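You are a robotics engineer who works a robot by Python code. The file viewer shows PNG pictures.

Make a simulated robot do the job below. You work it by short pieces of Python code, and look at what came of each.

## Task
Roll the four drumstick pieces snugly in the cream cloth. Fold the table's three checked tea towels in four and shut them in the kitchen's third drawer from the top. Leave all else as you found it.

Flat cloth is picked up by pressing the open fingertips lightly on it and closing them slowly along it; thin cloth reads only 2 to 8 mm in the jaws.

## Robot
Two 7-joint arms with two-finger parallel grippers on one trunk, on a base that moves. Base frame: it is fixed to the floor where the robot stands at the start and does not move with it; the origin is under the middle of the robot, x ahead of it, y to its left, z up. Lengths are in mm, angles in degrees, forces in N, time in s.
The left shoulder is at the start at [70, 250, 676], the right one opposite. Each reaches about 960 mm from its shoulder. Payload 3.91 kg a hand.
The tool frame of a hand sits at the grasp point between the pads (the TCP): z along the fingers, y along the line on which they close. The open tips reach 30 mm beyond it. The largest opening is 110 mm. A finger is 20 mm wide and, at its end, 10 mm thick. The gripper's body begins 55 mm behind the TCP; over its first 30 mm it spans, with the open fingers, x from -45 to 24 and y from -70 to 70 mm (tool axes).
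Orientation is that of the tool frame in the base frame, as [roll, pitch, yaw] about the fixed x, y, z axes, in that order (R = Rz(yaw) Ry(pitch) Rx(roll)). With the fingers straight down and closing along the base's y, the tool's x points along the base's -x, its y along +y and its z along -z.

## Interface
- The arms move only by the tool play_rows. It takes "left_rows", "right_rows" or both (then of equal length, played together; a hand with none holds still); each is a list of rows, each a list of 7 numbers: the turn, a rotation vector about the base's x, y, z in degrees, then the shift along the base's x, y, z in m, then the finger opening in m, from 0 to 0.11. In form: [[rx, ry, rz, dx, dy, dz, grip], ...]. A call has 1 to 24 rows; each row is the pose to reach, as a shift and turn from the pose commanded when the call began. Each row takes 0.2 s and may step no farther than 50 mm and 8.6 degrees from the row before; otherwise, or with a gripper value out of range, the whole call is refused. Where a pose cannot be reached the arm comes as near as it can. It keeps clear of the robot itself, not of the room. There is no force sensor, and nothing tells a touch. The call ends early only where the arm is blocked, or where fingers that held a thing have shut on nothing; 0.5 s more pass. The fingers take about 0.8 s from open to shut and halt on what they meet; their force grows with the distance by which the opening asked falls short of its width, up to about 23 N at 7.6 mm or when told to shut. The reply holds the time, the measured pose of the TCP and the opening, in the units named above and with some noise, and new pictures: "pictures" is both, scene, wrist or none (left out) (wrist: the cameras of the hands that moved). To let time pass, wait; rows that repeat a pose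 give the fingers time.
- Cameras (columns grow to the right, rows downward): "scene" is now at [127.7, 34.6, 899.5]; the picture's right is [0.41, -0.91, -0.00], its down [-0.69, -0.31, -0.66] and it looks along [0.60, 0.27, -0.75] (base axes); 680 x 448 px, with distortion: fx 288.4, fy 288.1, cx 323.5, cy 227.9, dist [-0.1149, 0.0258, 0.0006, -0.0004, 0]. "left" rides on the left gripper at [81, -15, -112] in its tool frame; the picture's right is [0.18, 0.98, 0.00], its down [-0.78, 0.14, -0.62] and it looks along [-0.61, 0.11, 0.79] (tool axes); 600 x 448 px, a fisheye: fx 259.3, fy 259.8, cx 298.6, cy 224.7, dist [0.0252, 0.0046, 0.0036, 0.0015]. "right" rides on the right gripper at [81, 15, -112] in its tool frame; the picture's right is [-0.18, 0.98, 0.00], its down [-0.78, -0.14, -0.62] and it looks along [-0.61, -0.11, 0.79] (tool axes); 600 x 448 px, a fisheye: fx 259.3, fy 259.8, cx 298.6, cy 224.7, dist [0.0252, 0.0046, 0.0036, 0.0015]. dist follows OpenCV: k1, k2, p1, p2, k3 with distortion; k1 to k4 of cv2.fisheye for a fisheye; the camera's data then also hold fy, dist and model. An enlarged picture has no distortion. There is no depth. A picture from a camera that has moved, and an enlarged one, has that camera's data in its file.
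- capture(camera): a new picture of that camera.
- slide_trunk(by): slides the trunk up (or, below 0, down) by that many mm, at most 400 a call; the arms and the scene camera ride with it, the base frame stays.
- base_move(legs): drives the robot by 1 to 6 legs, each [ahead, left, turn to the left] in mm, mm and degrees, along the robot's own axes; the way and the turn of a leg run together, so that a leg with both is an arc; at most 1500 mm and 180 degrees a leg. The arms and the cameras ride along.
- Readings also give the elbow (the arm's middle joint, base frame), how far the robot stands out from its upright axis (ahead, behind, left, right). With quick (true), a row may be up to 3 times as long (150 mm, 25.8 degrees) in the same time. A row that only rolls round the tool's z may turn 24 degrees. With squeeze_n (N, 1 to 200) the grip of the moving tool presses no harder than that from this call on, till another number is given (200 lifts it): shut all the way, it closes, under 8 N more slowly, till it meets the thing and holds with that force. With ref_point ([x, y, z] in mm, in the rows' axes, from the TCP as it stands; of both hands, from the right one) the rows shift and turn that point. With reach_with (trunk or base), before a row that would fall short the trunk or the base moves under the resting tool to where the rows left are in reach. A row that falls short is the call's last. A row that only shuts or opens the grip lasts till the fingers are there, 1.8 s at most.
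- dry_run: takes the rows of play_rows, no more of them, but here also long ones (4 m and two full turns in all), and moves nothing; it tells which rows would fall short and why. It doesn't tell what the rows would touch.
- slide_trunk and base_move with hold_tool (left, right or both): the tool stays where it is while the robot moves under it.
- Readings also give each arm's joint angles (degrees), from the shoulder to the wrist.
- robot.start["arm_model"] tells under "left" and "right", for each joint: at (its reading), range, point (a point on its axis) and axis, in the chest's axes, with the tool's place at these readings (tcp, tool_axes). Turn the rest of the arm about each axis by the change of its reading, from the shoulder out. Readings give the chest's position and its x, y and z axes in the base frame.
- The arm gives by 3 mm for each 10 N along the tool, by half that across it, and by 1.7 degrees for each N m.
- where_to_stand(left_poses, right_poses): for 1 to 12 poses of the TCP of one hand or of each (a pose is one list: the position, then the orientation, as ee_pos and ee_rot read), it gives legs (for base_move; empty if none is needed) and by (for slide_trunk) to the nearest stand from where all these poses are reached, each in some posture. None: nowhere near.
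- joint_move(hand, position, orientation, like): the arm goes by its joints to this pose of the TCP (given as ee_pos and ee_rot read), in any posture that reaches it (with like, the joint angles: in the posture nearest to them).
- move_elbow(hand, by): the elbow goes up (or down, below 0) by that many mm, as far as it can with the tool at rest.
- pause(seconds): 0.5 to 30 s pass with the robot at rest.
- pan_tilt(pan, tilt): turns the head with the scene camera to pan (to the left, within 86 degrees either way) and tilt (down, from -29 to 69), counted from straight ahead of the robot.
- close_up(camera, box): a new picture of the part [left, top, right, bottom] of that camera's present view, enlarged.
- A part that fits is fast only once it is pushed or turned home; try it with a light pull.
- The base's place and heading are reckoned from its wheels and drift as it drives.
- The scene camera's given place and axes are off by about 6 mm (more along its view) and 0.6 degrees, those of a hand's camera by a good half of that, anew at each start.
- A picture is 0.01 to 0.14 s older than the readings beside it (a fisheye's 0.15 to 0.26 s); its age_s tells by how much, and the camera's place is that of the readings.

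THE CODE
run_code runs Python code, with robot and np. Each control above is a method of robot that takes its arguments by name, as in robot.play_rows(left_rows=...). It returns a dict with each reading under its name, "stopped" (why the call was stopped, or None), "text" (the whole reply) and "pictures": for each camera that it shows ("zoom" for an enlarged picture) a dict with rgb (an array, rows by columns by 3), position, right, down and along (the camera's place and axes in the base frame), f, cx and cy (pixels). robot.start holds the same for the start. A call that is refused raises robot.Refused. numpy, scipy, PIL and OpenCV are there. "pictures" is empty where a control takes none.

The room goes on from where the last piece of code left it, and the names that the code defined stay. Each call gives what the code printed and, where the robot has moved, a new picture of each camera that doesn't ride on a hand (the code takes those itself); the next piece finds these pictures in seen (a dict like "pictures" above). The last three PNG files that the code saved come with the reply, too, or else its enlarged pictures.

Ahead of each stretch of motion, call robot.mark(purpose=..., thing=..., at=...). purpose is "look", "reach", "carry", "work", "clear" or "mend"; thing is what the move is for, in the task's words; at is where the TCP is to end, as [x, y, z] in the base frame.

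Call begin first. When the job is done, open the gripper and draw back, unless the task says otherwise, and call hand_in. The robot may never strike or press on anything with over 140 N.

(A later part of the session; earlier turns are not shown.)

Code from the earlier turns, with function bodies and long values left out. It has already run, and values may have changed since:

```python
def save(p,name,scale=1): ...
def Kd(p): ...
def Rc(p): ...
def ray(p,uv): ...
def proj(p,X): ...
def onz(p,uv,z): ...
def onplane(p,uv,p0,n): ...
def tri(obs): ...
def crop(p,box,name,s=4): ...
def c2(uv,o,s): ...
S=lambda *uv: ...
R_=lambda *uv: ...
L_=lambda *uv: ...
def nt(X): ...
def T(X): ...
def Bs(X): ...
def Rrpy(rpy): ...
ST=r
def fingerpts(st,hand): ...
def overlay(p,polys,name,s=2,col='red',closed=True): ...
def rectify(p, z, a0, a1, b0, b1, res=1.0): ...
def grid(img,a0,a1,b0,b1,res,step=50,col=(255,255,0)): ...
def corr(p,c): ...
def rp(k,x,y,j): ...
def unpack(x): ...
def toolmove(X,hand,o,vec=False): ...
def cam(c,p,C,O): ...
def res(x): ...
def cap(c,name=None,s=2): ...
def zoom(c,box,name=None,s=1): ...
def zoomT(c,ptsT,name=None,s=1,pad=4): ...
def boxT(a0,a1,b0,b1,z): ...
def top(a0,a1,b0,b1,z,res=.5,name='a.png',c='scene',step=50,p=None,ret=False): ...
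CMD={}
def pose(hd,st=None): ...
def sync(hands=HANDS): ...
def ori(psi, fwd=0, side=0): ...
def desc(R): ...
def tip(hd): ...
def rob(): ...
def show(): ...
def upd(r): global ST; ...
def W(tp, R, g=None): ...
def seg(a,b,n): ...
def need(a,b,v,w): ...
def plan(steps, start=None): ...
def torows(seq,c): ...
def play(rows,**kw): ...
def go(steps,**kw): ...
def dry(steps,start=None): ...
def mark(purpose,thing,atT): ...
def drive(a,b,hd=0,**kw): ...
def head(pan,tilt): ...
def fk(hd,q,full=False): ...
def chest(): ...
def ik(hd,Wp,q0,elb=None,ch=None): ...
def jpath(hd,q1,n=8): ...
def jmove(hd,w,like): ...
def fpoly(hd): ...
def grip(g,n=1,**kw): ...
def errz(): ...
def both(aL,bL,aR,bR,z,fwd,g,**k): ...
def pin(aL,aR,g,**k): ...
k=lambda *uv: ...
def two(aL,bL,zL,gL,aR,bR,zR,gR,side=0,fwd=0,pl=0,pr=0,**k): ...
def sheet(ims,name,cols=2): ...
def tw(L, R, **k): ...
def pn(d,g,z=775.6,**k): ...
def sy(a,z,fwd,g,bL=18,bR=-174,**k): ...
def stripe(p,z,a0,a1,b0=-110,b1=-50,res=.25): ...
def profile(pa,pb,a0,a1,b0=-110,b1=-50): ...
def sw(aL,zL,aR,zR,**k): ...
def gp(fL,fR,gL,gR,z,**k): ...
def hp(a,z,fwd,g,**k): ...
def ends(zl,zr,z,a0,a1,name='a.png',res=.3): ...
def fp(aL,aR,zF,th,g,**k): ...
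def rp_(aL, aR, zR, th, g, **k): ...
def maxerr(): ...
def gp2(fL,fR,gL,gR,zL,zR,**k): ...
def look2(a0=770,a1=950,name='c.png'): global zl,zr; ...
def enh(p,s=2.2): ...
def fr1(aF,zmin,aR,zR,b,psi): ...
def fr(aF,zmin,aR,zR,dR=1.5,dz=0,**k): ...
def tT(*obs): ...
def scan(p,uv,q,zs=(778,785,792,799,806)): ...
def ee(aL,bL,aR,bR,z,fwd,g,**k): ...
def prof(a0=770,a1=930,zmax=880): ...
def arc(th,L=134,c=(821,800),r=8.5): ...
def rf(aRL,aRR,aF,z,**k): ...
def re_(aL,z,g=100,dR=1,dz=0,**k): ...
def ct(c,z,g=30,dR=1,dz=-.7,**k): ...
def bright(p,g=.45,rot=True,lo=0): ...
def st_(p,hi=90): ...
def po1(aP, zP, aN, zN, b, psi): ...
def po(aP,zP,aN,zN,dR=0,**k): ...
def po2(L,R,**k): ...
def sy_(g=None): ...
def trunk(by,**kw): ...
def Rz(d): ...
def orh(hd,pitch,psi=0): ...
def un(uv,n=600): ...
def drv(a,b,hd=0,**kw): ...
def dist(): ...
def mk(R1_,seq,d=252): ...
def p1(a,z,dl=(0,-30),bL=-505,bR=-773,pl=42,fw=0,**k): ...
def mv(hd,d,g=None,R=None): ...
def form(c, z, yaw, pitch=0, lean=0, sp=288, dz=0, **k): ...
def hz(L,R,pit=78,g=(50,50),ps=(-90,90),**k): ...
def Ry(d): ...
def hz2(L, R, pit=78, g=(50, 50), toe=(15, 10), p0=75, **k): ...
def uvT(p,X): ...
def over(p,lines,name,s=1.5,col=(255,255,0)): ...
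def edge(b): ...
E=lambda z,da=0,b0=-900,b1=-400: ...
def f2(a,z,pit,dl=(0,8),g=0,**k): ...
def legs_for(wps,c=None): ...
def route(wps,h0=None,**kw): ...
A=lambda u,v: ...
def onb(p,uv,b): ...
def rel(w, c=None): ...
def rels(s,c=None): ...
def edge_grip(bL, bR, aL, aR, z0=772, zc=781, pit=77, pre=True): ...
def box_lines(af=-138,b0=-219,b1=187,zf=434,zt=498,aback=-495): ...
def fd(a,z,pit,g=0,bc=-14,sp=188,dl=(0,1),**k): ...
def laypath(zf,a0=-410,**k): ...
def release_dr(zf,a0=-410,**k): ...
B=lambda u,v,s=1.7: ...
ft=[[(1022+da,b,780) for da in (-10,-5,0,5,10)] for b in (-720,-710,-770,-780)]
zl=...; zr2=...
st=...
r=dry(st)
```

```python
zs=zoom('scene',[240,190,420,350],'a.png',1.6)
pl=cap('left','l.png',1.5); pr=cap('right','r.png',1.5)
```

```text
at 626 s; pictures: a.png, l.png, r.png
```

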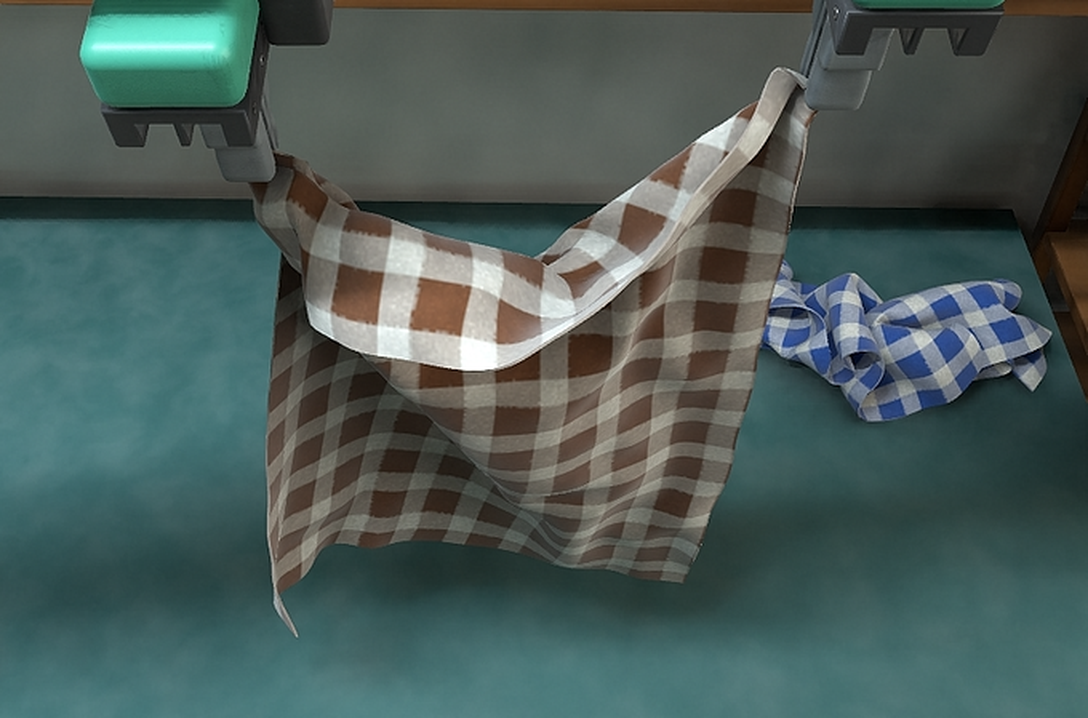

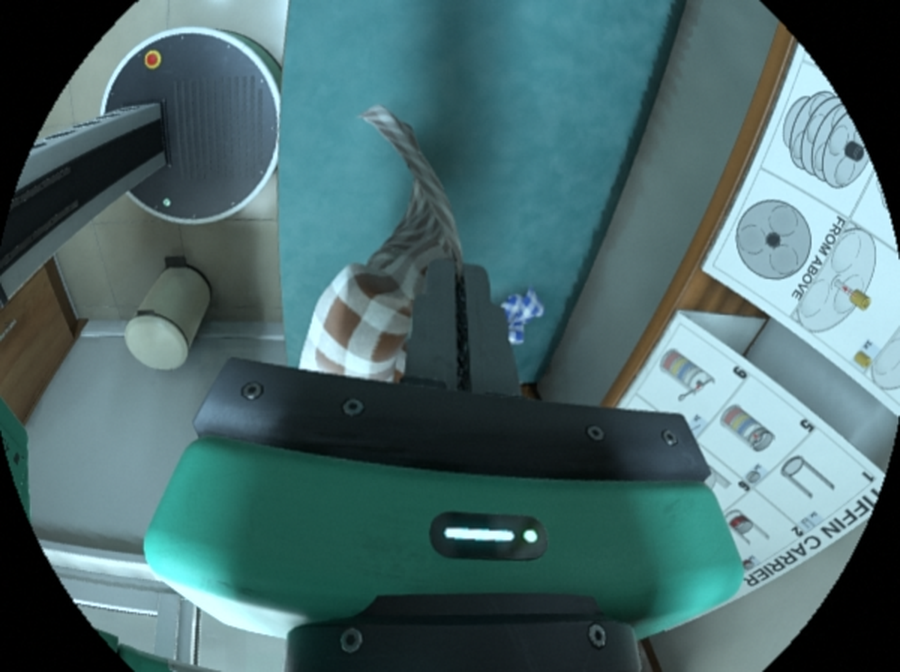

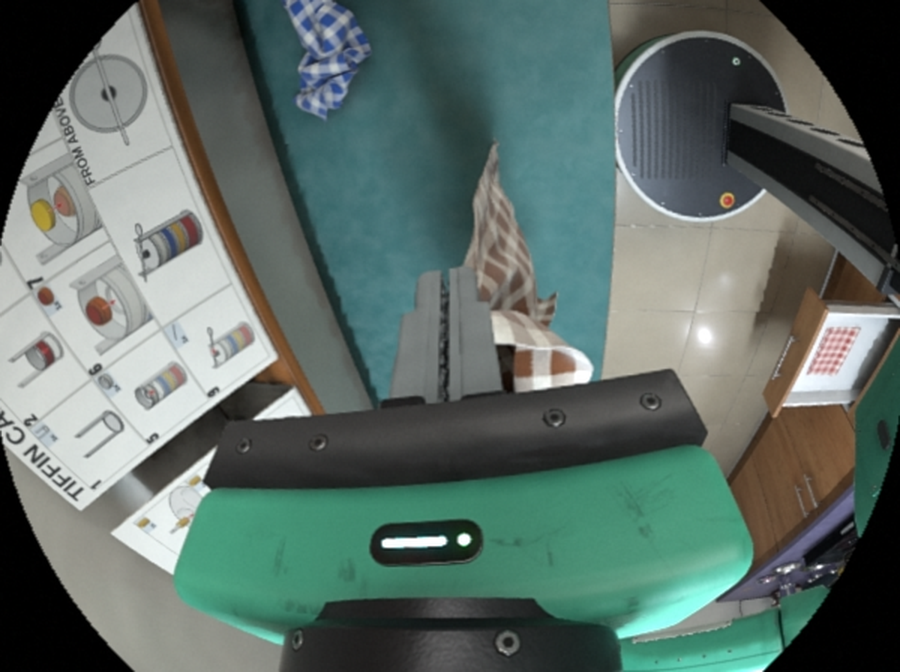

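```python
cL=tT((zs,B(297,636,1.6)),(pl,A(362,117))); cR=tT((zs,B(685,582,1.6)),(pr,A(495,141))); print(cL,cR, np.linalg.norm(cL[0]-tip('left')),np.linalg.norm(cR[0]-tip('right')))
mark('carry','brown checked tea towel',(690,-480,1270))
st=[tw((790,-555,1245,-90,-8,0,0),(790,-843,1290,90,-8,0,0),v=15)]
r=dry(st)
if 'every row' in r['text']:
    go(st); show()
    route([(172,-625,0)]); show()
    zs=zoom('scene',[220,190,440,360],'a.png',1.6); pl=cap('left','l.png',1.5); pr=cap('right','r.png',1.5)
```

```text
(array([ 753.9, -563.7,  906.8]), [0.8, 0.8]) (array([ 816.2, -795.5,  863.6]), [2.2, 2.2]) 344.65406773672044 427.05072175267003
3 rows; every row is in reach
left tip [ 790.9 -555.3 1245.8] ori [270.   -8.2  -0. ] open 2.2 err [ 0.8 -0.3  0.8] q [  90   39  -75  116   88 -101  -14] elb [ 655. -208. 1379.]
right tip [ 788.9 -842.3 1290.7] ori [89.9 -8.1 -0.1] open 1.6 err [-1.1  0.7  0.7] q [  96   41  -76  116   94 -102  -14] elb [  661. -1189.  1416.]
t 627.9 rob [ 267.9 -700.3    1. ] chest z 1374.8 stopped None
left tip [ 697.8 -487.  1245.5] ori [269.3  -8.1   0.2] open 2.2 err [0. 0. 0.] q [  90   39  -75  116   88 -101  -15] elb [ 566. -138. 1378.]
right tip [ 691.8 -774.4 1290.3] ori [89.1 -8.   0.1] open 1.6 err [0. 0. 0.] q [  96   41  -76  116   94 -102  -14] elb [  558. -1119.  1416.]
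t 629.9 rob [ 173.7 -625.4    0.3] chest z 1374.8 stopped None
at 631 s; pictures: scene, a.png, l.png, r.png
```

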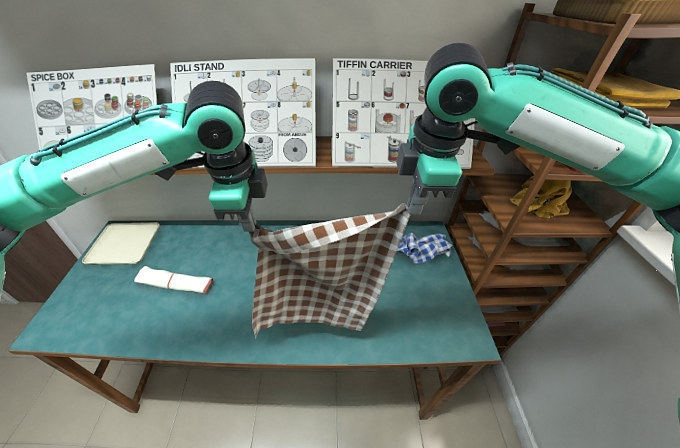

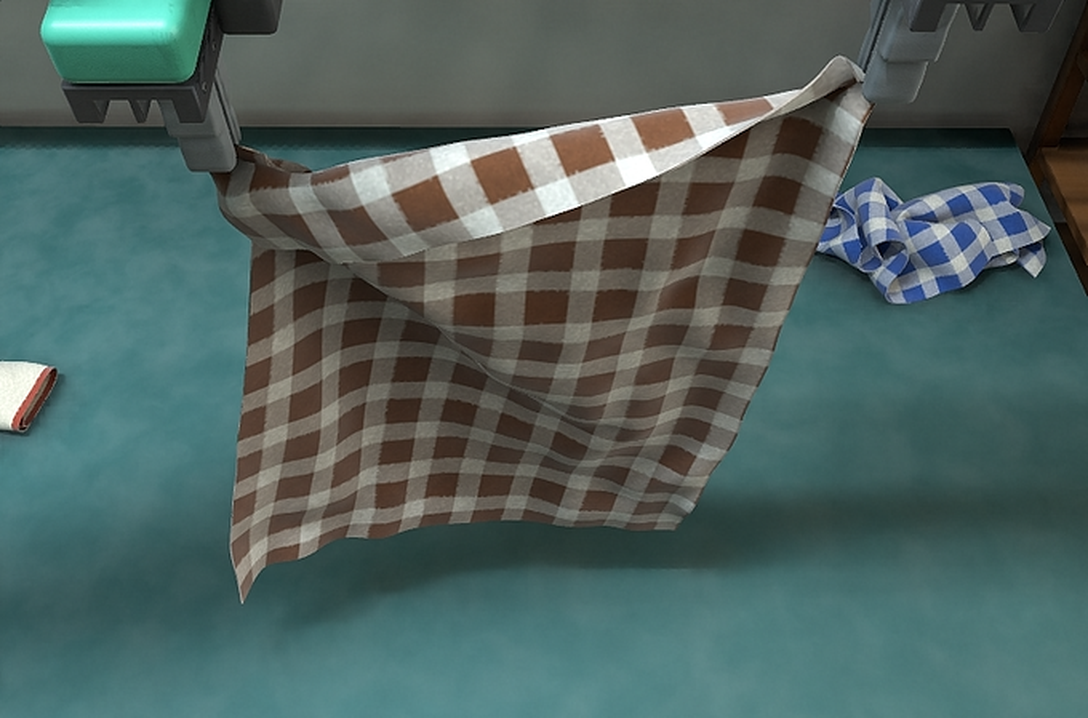

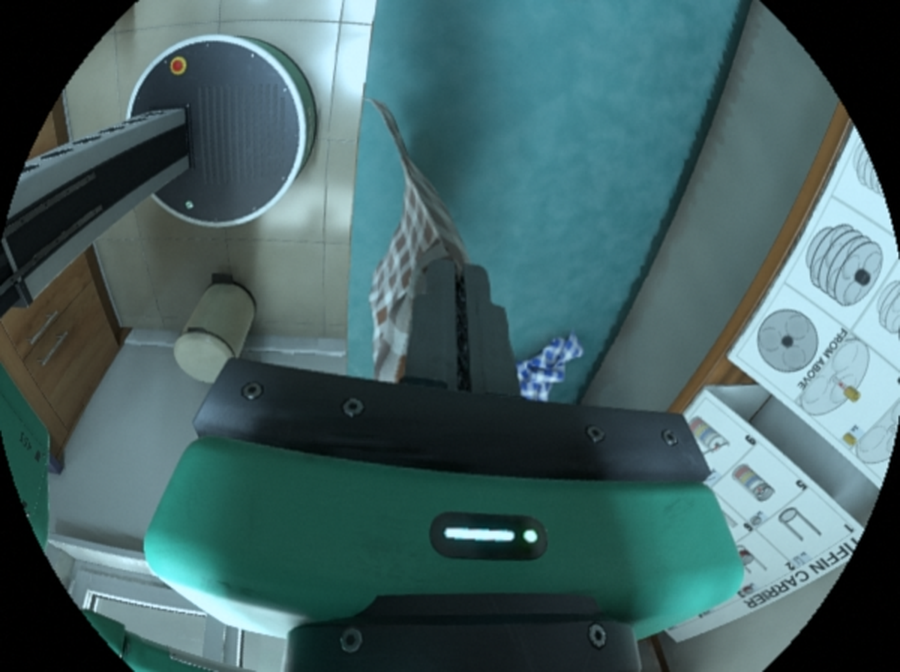

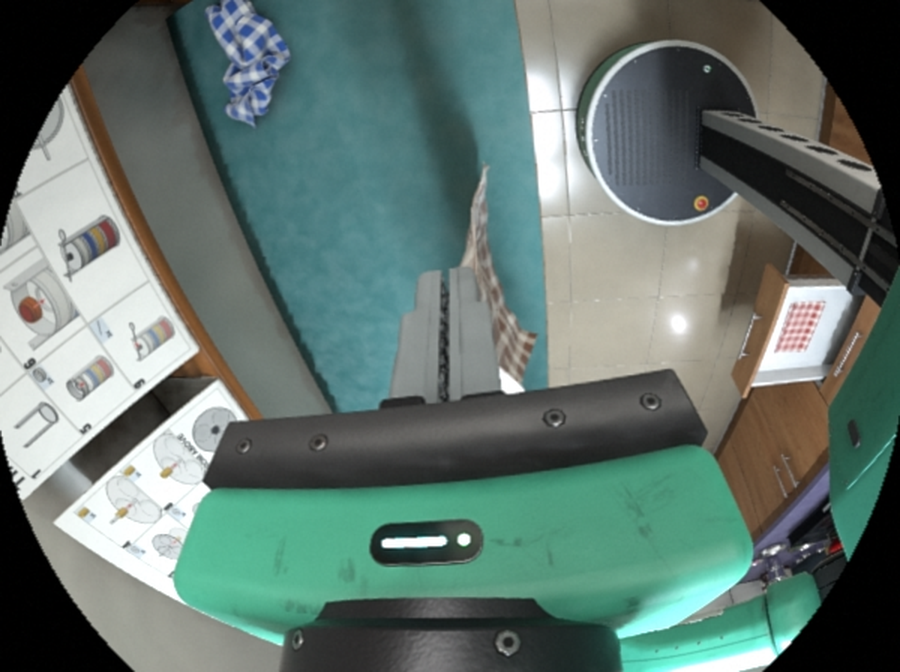

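```python
bL,bR=-478,-776
def q2(L,R,pit,g=0,**k): return tw((L[0],bL,L[1],-90,-pit,0,g),(R[0],bR,R[1],90,-pit,0,g),**k)
st=[q2((600,1203),(585,1285),2,v=30)]
r=dry(st)
if 'every row' in r['text']:
    mark('work','brown checked tea towel',(600,-478,1115))
    go(st); trunk(-118); show()
    zs=zoom('scene',[200,210,440,400],'a.png',1.6); pl=cap('left','l.png',1.5); pr=cap('right','r.png',1.5)
```

```text
4 rows; every row is in reach
left tip [ 598.7 -477.9 1086.5] ori [269.8  -2.2  -0.1] open 2.2 err [0. 0. 0.] q [  85   43  -76  130   92 -100   -3] elb [ 548. -117. 1239.]
right tip [ 583.4 -775.5 1167.5] ori [89.9 -2.2 -0.1] open 1.6 err [0. 0. 0.] q [ 100   44  -77  130  106 -100   -2] elb [  540. -1138.  1316.]
t 636.2 rob [ 174.  -625.5    0.3] chest z 1258.5 stopped None
at 637 s; pictures: scene, a.png, l.png, r.png
```

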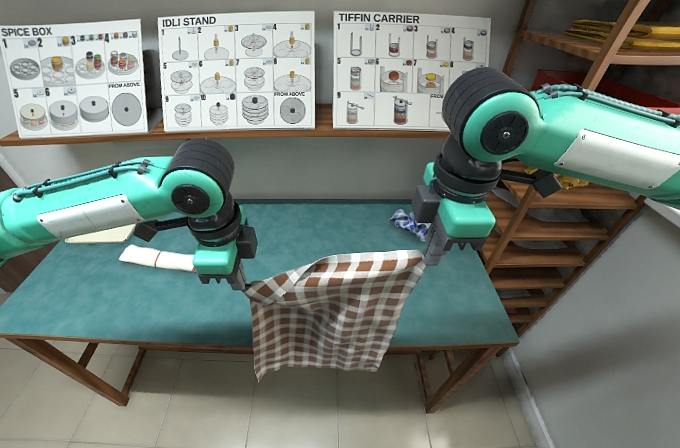

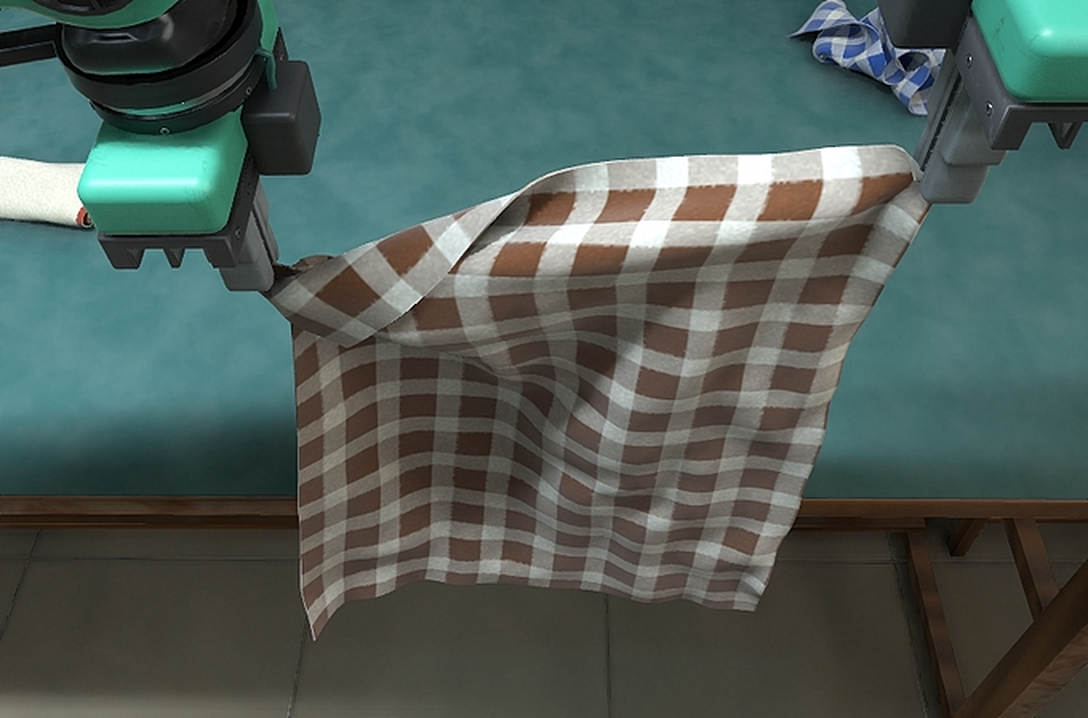

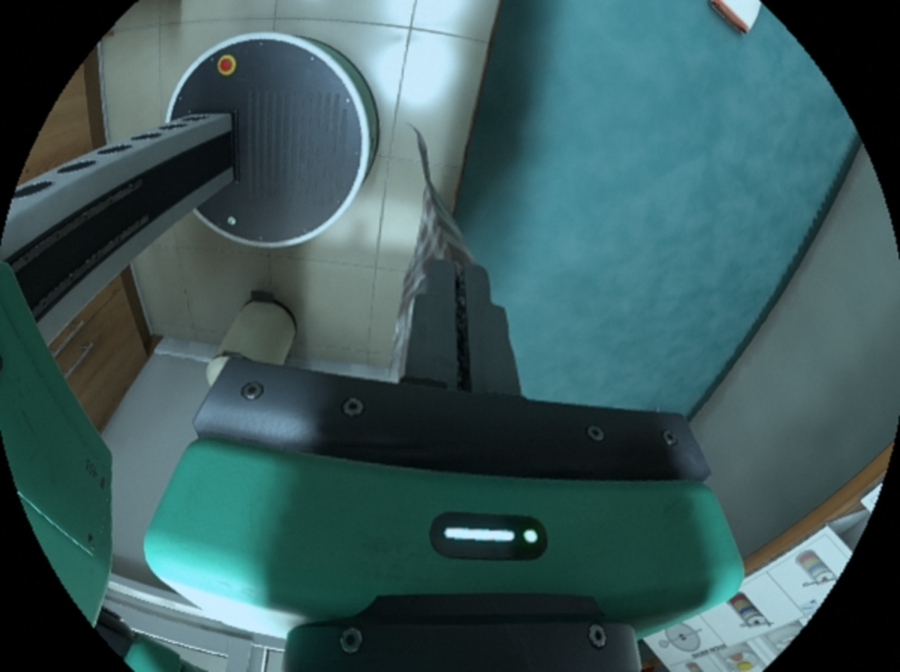

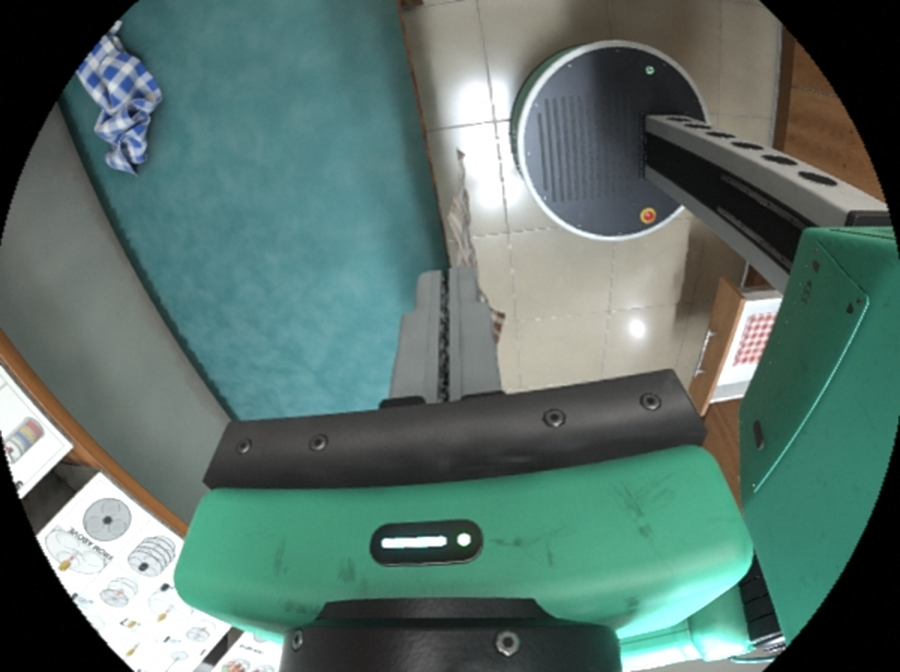

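```python
print(tT((zs,B(314,640,1.6)),(pl,A(411,122))),tT((zs,B(755,609,1.6)),(pr,A(459,149))))
bL,bR=-479,-775
arc=[q2((682,1081),(687,1163),5,v=30),q2((726,1065),(735,1146),8,v=30),q2((749,1045),(760,1127),10,v=30),q2((792,990),(803,1071),15,v=35),q2((873,901),(893,980),24,v=35),q2((924,822),(962,893),33,v=30),q2((936,797),(1006,816),40,v=25)]
r=dry(arc)
if 'every row' in r['text']:
    mark('work','brown checked tea towel',(917,-479,820))
    go(arc); show()
    pz=top(540,1060,-850,-400,778,res=.55,name='a.png')
    ph=top(570,700,-830,-430,778,res=.35,name='b.png')
```

```text
(array([ 560.4, -459.4,  725.3]), [4.0, 4.0]) (array([ 585.6, -754.1,  716.2]), [7.8, 7.8])
22 rows; every row is in reach
left tip [ 936.2 -479.2  795.5] ori [269.9 -39.6   0.3] open 2.2 err [ 0.4 -0.  -1.4] q [ 63  27 -91  77  29 -53 -18] elb [ 566. -210. 1089.]
right tip [1006.5 -775.5  814.9] ori [ 90.2 -39.7   0.3] open 1.6 err [ 0.6 -0.4 -1. ] q [ 69  21 -94  62  39 -46 -25] elb [  597. -1000.  1118.]
t 643.3 rob [ 173.9 -625.5    0.3] chest z 1257.4 stopped None
at 644 s; pictures: scene, a.png, b.png
```

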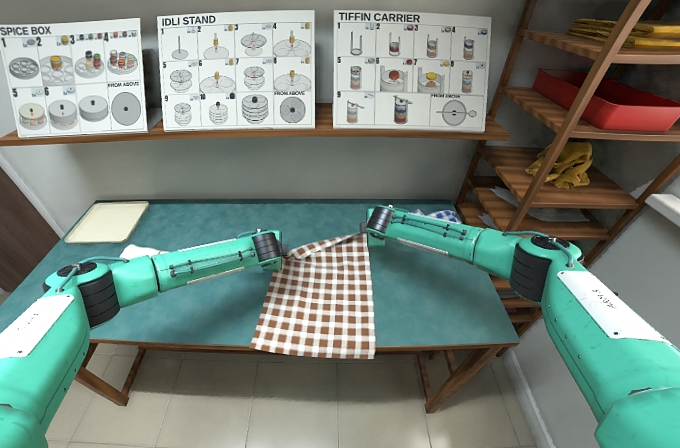

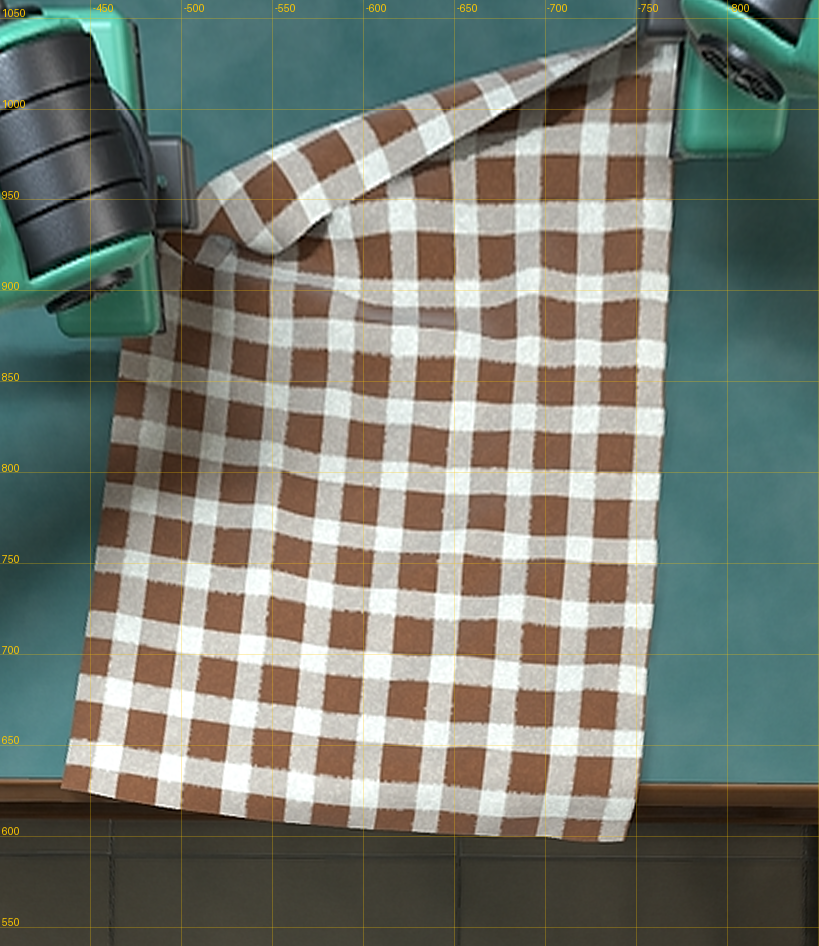

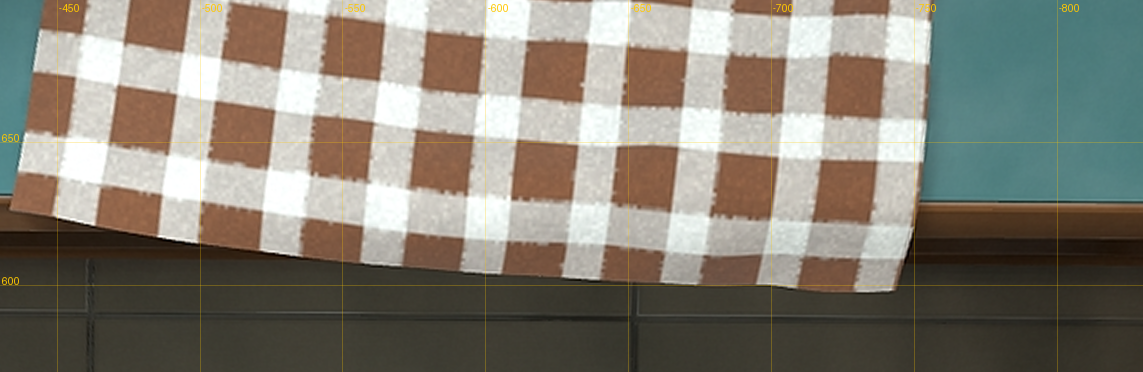

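```python
mark('clear','brown checked tea towel',(880,-470,880))
go([dict(right=W((1008,-775,800),CMD['right'][1],0),v=16)])
grip(dict(left=24,right=24)); print(ST['left_opening'],ST['right_opening'])
def hc(L,R,pit=77,g=(50,50),hd=(-6,-3),**k):
    if np.isscalar(pit): pit=(pit,pit)
    if np.isscalar(g): g=(g,g)
    d={}
    if L is not None: d['left']=W(L,orh(hd[0],pit[0],-90),g[0])
    if R is not None: d['right']=W(R,orh(hd[1],pit[1],90),g[1])
    return dict(**d,**k)
st=[hc((915,-455,845),(990,-795,850),42,34,(0,0),v=30),hc((740,-450,880),(760,-760,880),55,44,v=48),hc((610,-450,835),(605,-742,830),70,50,v=45),hc((585,-452,785),(580,-738,768),77,54,v=30)]
r=dry(st)
if 'every row' in r['text'] and min(ST['left_opening'],ST['right_opening'])>18:
    mark('reach','brown checked tea towel',(551,-738,775))
    go(st); show()
    ph=top(570,700,-830,-400,778,res=.4,name='b.png')
    zl=zoom('left',[230,20,400,260]); zr=zoom('right',[210,20,380,260])
    over(zl,[E(777,-1.5,-900,-300),E(753,-1.5,-900,-300)],'l.png',1.3); over(zr,[E(777,-1.5),E(753,-1.5)],'r.png',1.3)
```

```text
24.2 23.6
14 rows; every row is in reach
left tip [ 584.8 -451.6  783.9] ori [268.6 -76.7   5.9] open 54.1 err [-0.1  0.4 -0.9] q [  29   46 -105  116  -60  -82   22] elb [ 378.  -98. 1001.]
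right tip [ 581.7 -739.1  767.1] ori [ 89.1 -76.7   3. ] open 54.5 err [ 1.7 -1.1 -0.7] q [  34   31 -112  109  -50 -100   23] elb [  434. -1063.   960.]
t 649.2 rob [ 173.9 -625.5    0.3] chest z 1256.8 stopped None
at 649 s; pictures: scene, b.png, l.png, r.png
```

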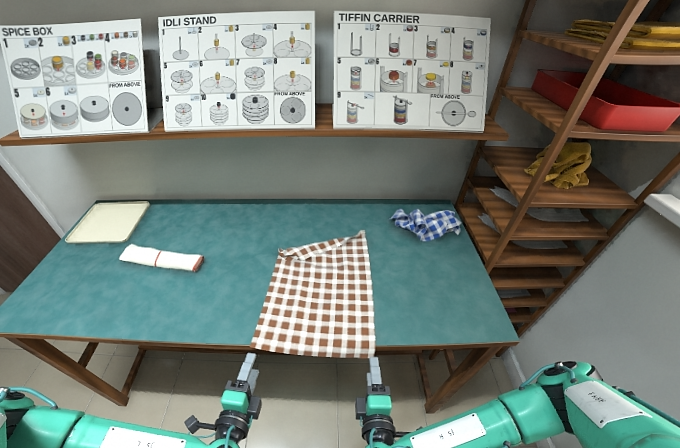

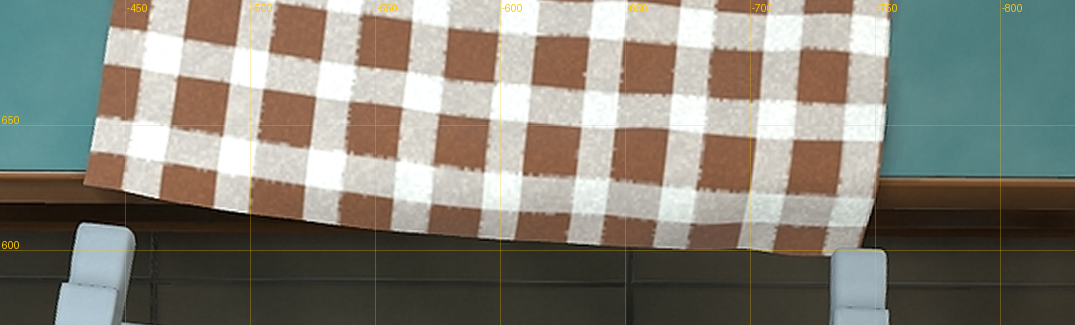

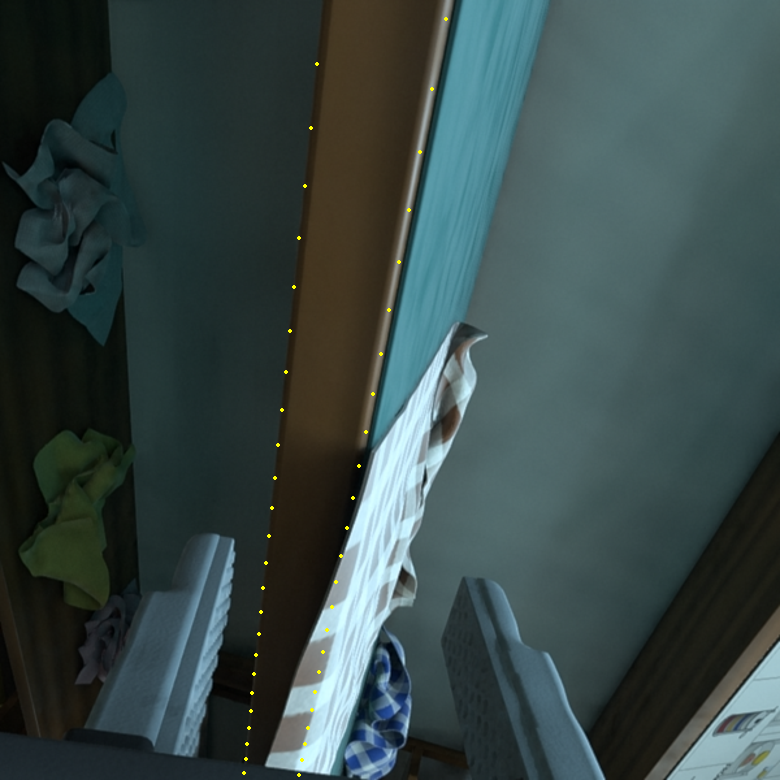

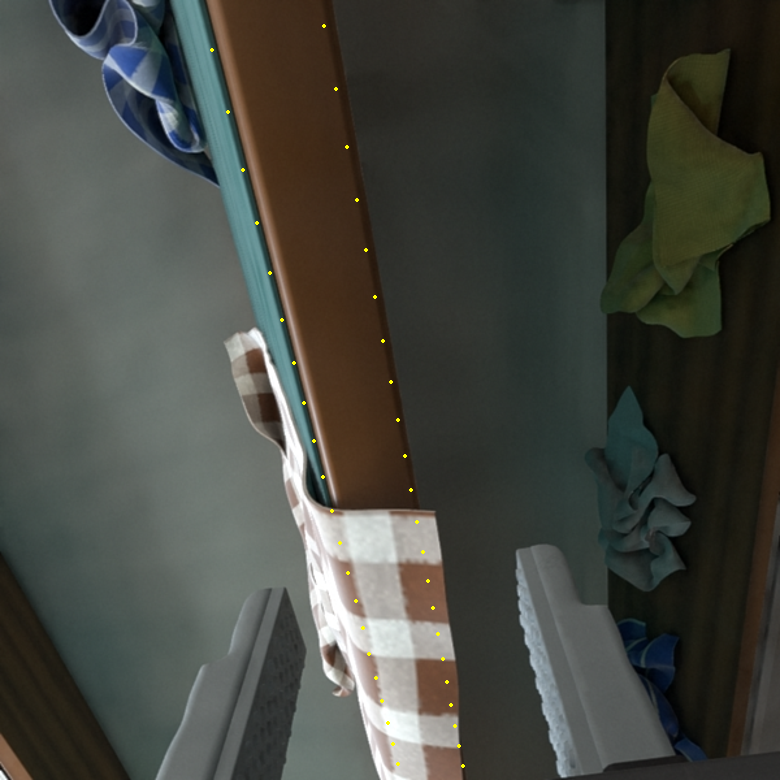

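```python
pz=top(570,700,-830,-400,778,res=.4,name='b.png')
c,e=tT((pz,uvT(pz,(597.5,-743,778))),(zr,B(435,511,1.3))); print(c,e)
print('side at edge',T(onz(zr,[B(318,508,1.3)],776)).round(1))
```

```text
[ 608.9 -748.6  750.7] [0.7, 0.7]
side at edge [[ 824.8 -688.   776. ]]
at 649 s; pictures: b.png
```

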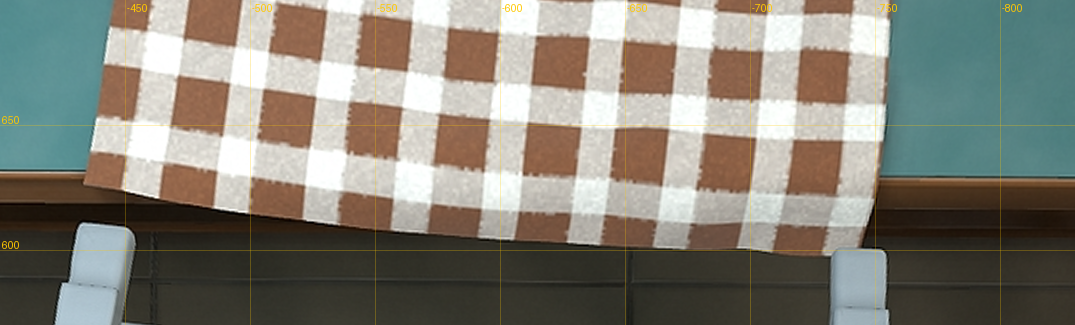

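```python
mark('reach','brown checked tea towel',(585,-739,789))
def corner_grip(hd,b,aE,a_fin,z0=765,zc=782,pit=77,h=0):
    S=lambda a,z,g,**k: dict({hd:W((a,b,z),orh(h,pit,-90 if hd=='left' else 90),g)},**k)
    return [S(aE,z0,54,v=20),S(aE-3,z0+13,50,n=2),S(a_fin+6,792,36,n=2),S(a_fin+2,791,22,n=2),S(a_fin,zc,0,n=3)]
st=corner_grip('right',-739,629,614,h=-3)
r=dry(st)
if 'every row' in r['text']:
    go(st); print(ST['right_opening'])
    zr=zoom('right',[210,100,380,280],'r.png')
    if 1<ST['right_opening']<4:
        mark('work','brown checked tea towel',(563,-753,790))
        go([dict(right=mv('right',(-22,-13,0)),v=10)]); show()
    ph=top(550,700,-830,-400,778,res=.4,name='b.png')
```

```text
12 rows; every row is in reach
1.9
left tip [ 584.6 -452.3  784. ] ori [268.6 -76.7   5.9] open 54.1 err [-0.4 -0.2 -0.8] q [  29   46 -105  116  -60  -82   22] elb [ 379.  -99. 1001.]
right tip [ 594.1 -753.3  781.8] ori [ 89.3 -76.9   3.1] open 1.9 err [ 2.1 -1.2 -0.1] q [  36   34 -112  112  -49  -99   23] elb [  438. -1079.   974.]
t 653.0 rob [ 173.9 -625.5    0.3] chest z 1257.1 stopped None
at 653 s; pictures: scene, r.png, b.png
```

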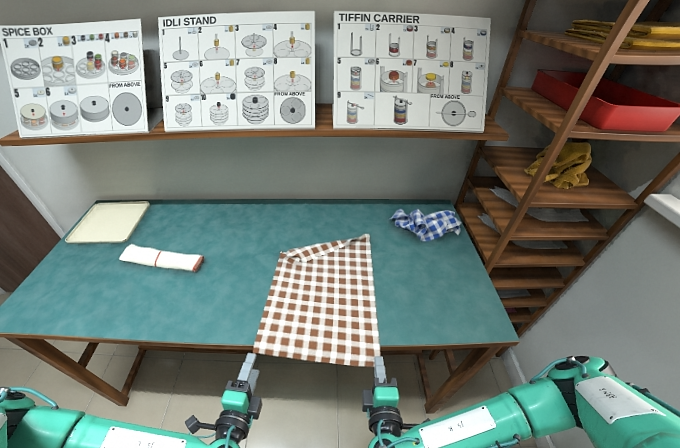

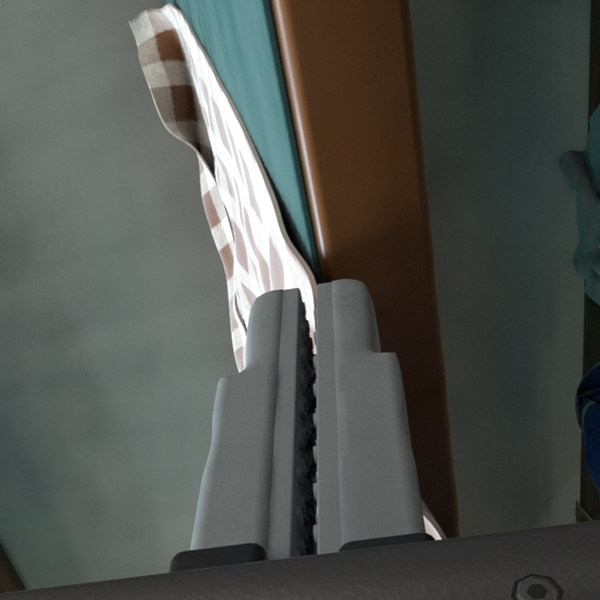

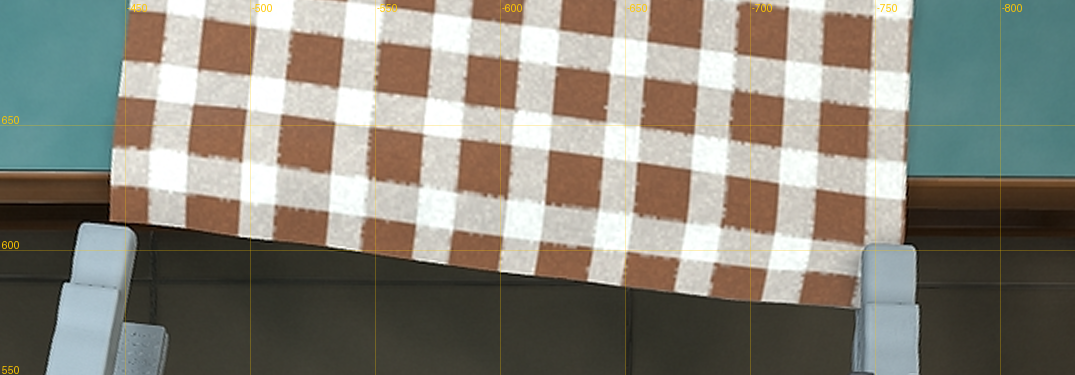

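```python
mark('reach','brown checked tea towel',(598,-451,788))
S=lambda a,z,g,**k: dict(left=W((a,-454.5,z),orh(-6,77,-90),g),**k)
st=[S(629,779,36,v=22),S(628,784,22,n=2),S(627,781,0,n=3)]
r=dry(st)
if 'every row' in r['text']:
    go(st); show()
    zl=zoom('left',[230,100,400,280],'l.png')
    ph=top(550,700,-830,-400,778,res=.4,name='b.png')
```

```text
8 rows; every row is in reach
left tip [ 627.4 -454.8  779.7] ori [268.7 -76.6   5.9] open 2.0 err [ 0.4 -0.3 -1.1] q [  32   45 -103  112  -56  -78   23] elb [ 396. -104. 1004.]
right tip [ 594.1 -753.2  781.7] ori [ 89.3 -76.9   3. ] open 1.9 err [ 2.1 -1.2 -0.2] q [  36   34 -112  112  -49  -99   23] elb [  438. -1079.   973.]
t 655.2 rob [ 173.9 -625.5    0.3] chest z 1256.8 stopped None
at 655 s; pictures: scene, l.png, b.png
```

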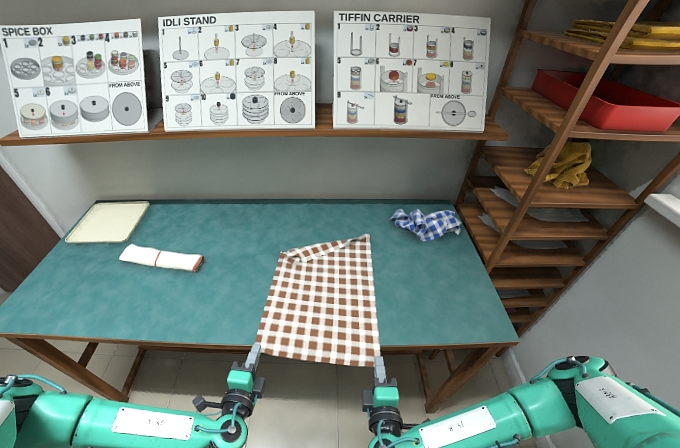

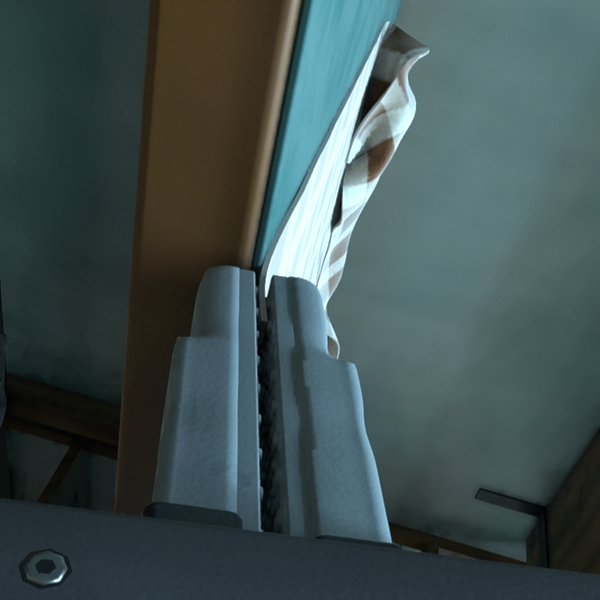

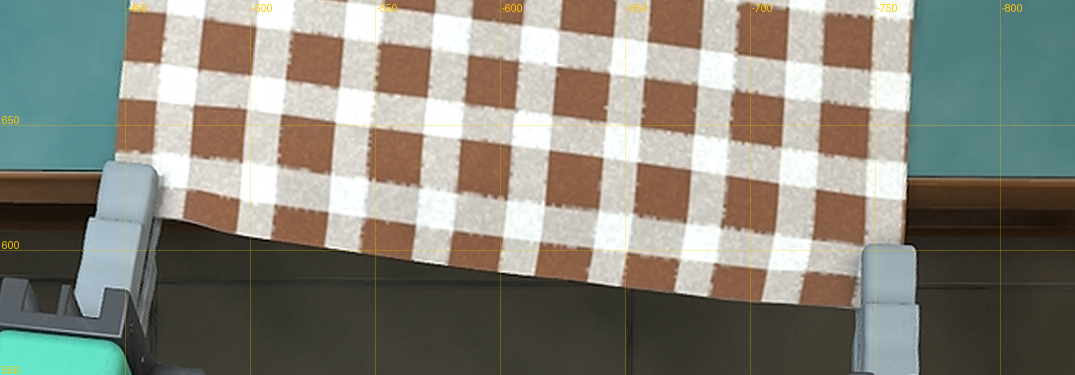

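```python
def h2(a,z,pit,sk=0,bc=-604,sp=297,dz=3,**k):
    # two-hand hold with the edge skewed by sk degrees
    u=np.array([-np.sin(np.radians(sk)),np.cos(np.radians(sk)),0]); c=np.array([a,bc,z],float)
    return dict(left=W(c+u*sp/2+[0,0,dz/2],orh(sk,pit,-90),0),right=W(c-u*sp/2-[0,0,dz/2],orh(sk,pit,90),0),**k)
st=[h2(625,840,56,-4,dz=0,v=30,w=8.4),h2(660,950,32,-2,w=8.4),h2(710,1070,14,0,w=8.4),h2(745,1150,10,0,w=8.4)]
r=dry(st)
if 'every row' in r['text']:
    mark('carry','brown checked tea towel',(740,-455,1285))
    go(st); trunk(105); show()
    zs=zoom('scene',[200,170,440,360],'a.png',1.6); pl=cap('left','l.png',1.5); pr=cap('right','r.png',1.5)
```

```text
14 rows; every row is in reach
left tip [ 746.6 -455.4 1254.4] ori [270.  -10.    0.2] open 2.0 err [0. 0. 0.] q [  90   40  -73  109   86 -102  -23] elb [ 559. -129. 1369.]
right tip [ 747.7 -753.5 1251.8] ori [ 90.1 -10.    0.2] open 1.9 err [0. 0. 0.] q [  92   35  -75  108   86 -102  -19] elb [  581. -1090.  1376.]
t 660.4 rob [ 173.9 -625.5    0.3] chest z 1361.3 stopped None
at 662 s; pictures: scene, a.png, l.png, r.png
```

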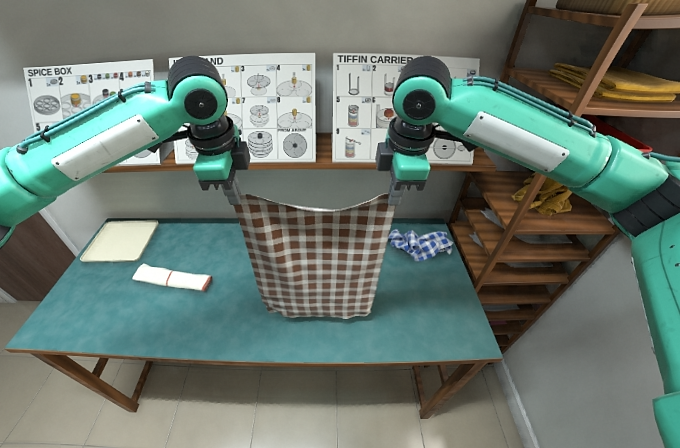

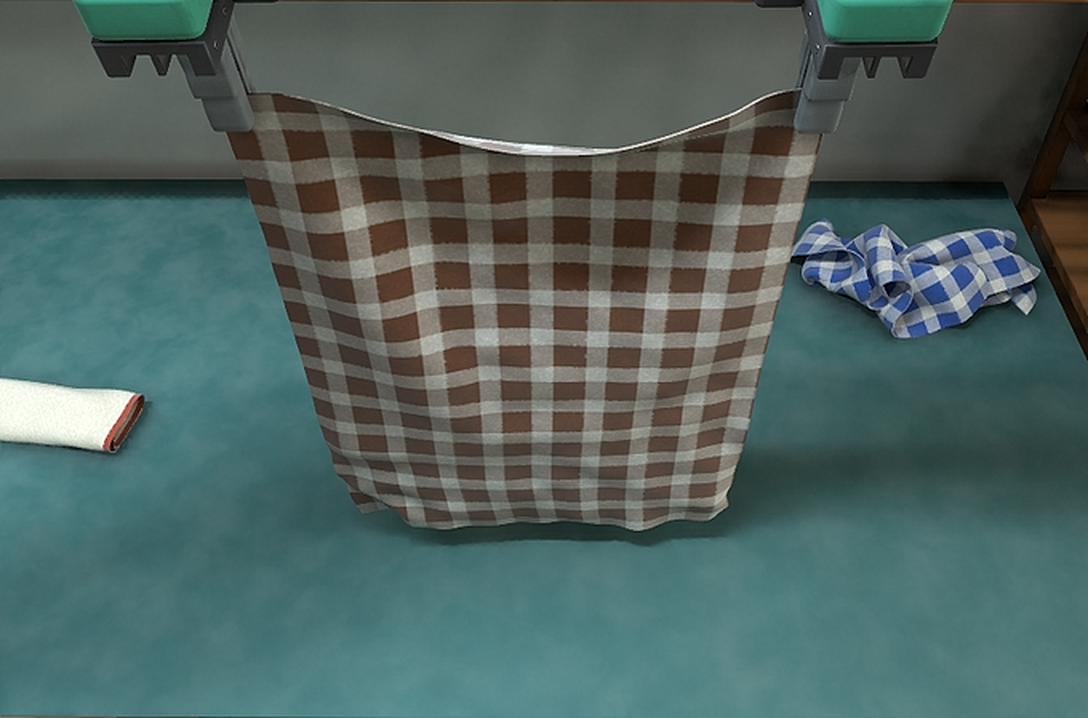

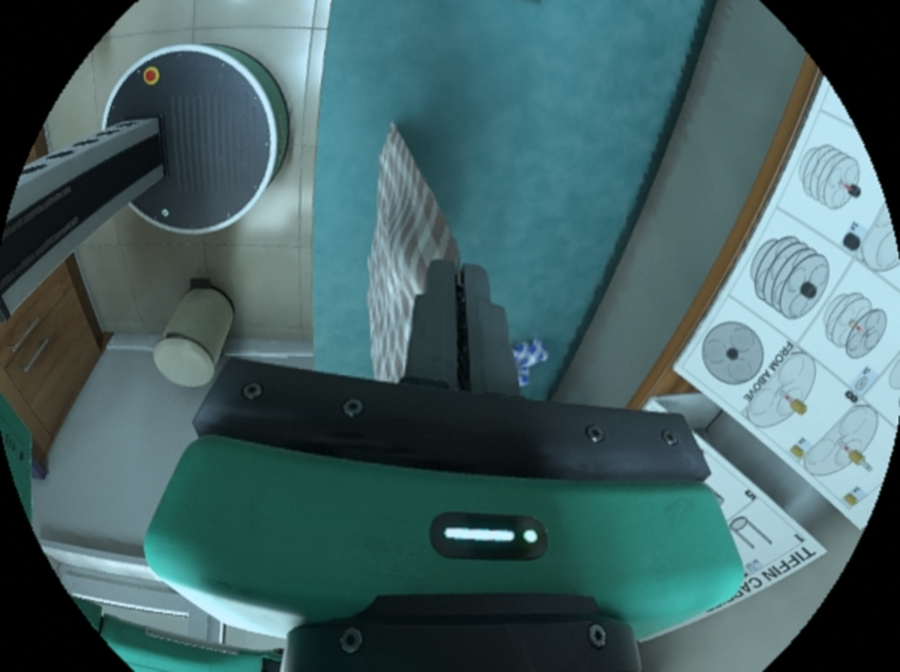

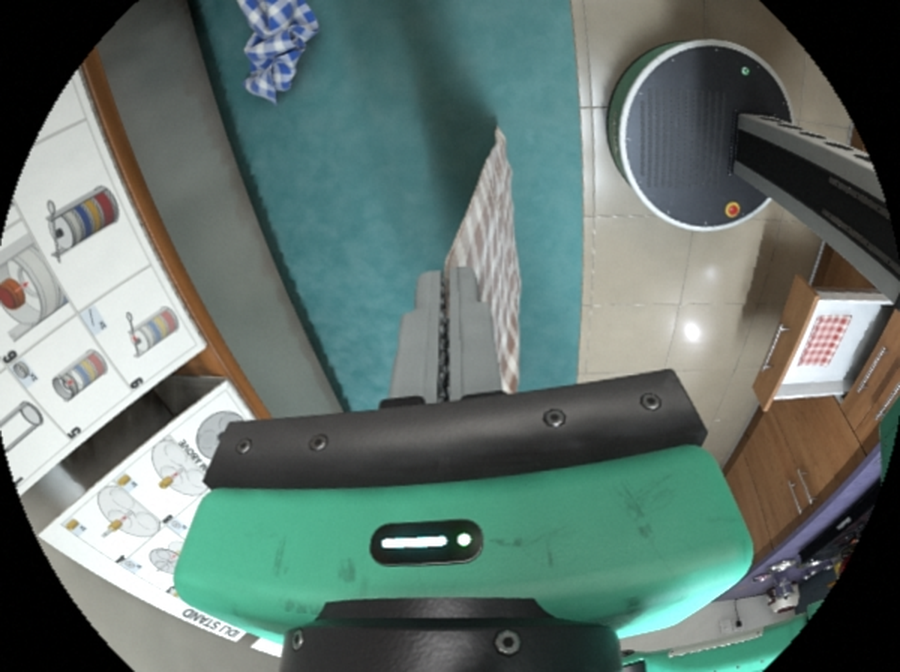

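```python
print(tT((zs,B(360,513,1.6)),(pl,A(393,123))),tT((zs,B(727,507,1.6)),(pr,A(498,128))))
AC=767; SP=297
turn=[form((755,-668),1256,30,0,0,SP,3),form((762,-755),1252,65,0,0,SP,3),form((AC,-838),1238,90,0,0,SP,3)]
lay=[form((AC,-790),1208,90,0,0,SP,3,v=25),form((AC,-700),1165,90,0,-4,SP,3,v=30),form((AC,-595),1108,90,0,-12,SP,3,v=30),form((AC,-505),1060,90,0,-20,SP,3,v=28)]
r=dry(turn+lay)
if 'every row' in r['text']:
    mark('carry','brown checked tea towel',(618,-838,1270))
    go(turn)
    mark('work','brown checked tea towel',(618,-515,1090))
    go(lay); show()
    pz=top(540,960,-880,-500,778,res=.5,name='a.png')
    pr=cap('right'); top(540,960,-880,-500,778,res=.6,name='c.png',p=pr)
```

```text
(array([ 746.4, -459.3,  860.5]), [10.9, 10.9]) (array([ 752.9, -757.1,  863.3]), [5.0, 5.0])
28 rows; every row is in reach
left tip [ 617.  -505.  1062.5] ori [  0.3   0.1 -19.7] open 2.0 err [-1.5  0.1  1. ] q [  94   24 -109  118   86  -93   94] elb [ 613. -225. 1380.]
right tip [ 914.4 -504.6 1059.8] ori [179.9   0.3 -19.9] open 1.9 err [-1.   0.5  1.3] q [  78   -4  -80   42   88  -75 -137] elb [ 634. -827. 1285.]
t 670.9 rob [ 173.8 -625.6    0.3] chest z 1362.0 stopped None
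at 672 s; pictures: scene, a.png, c.png
```

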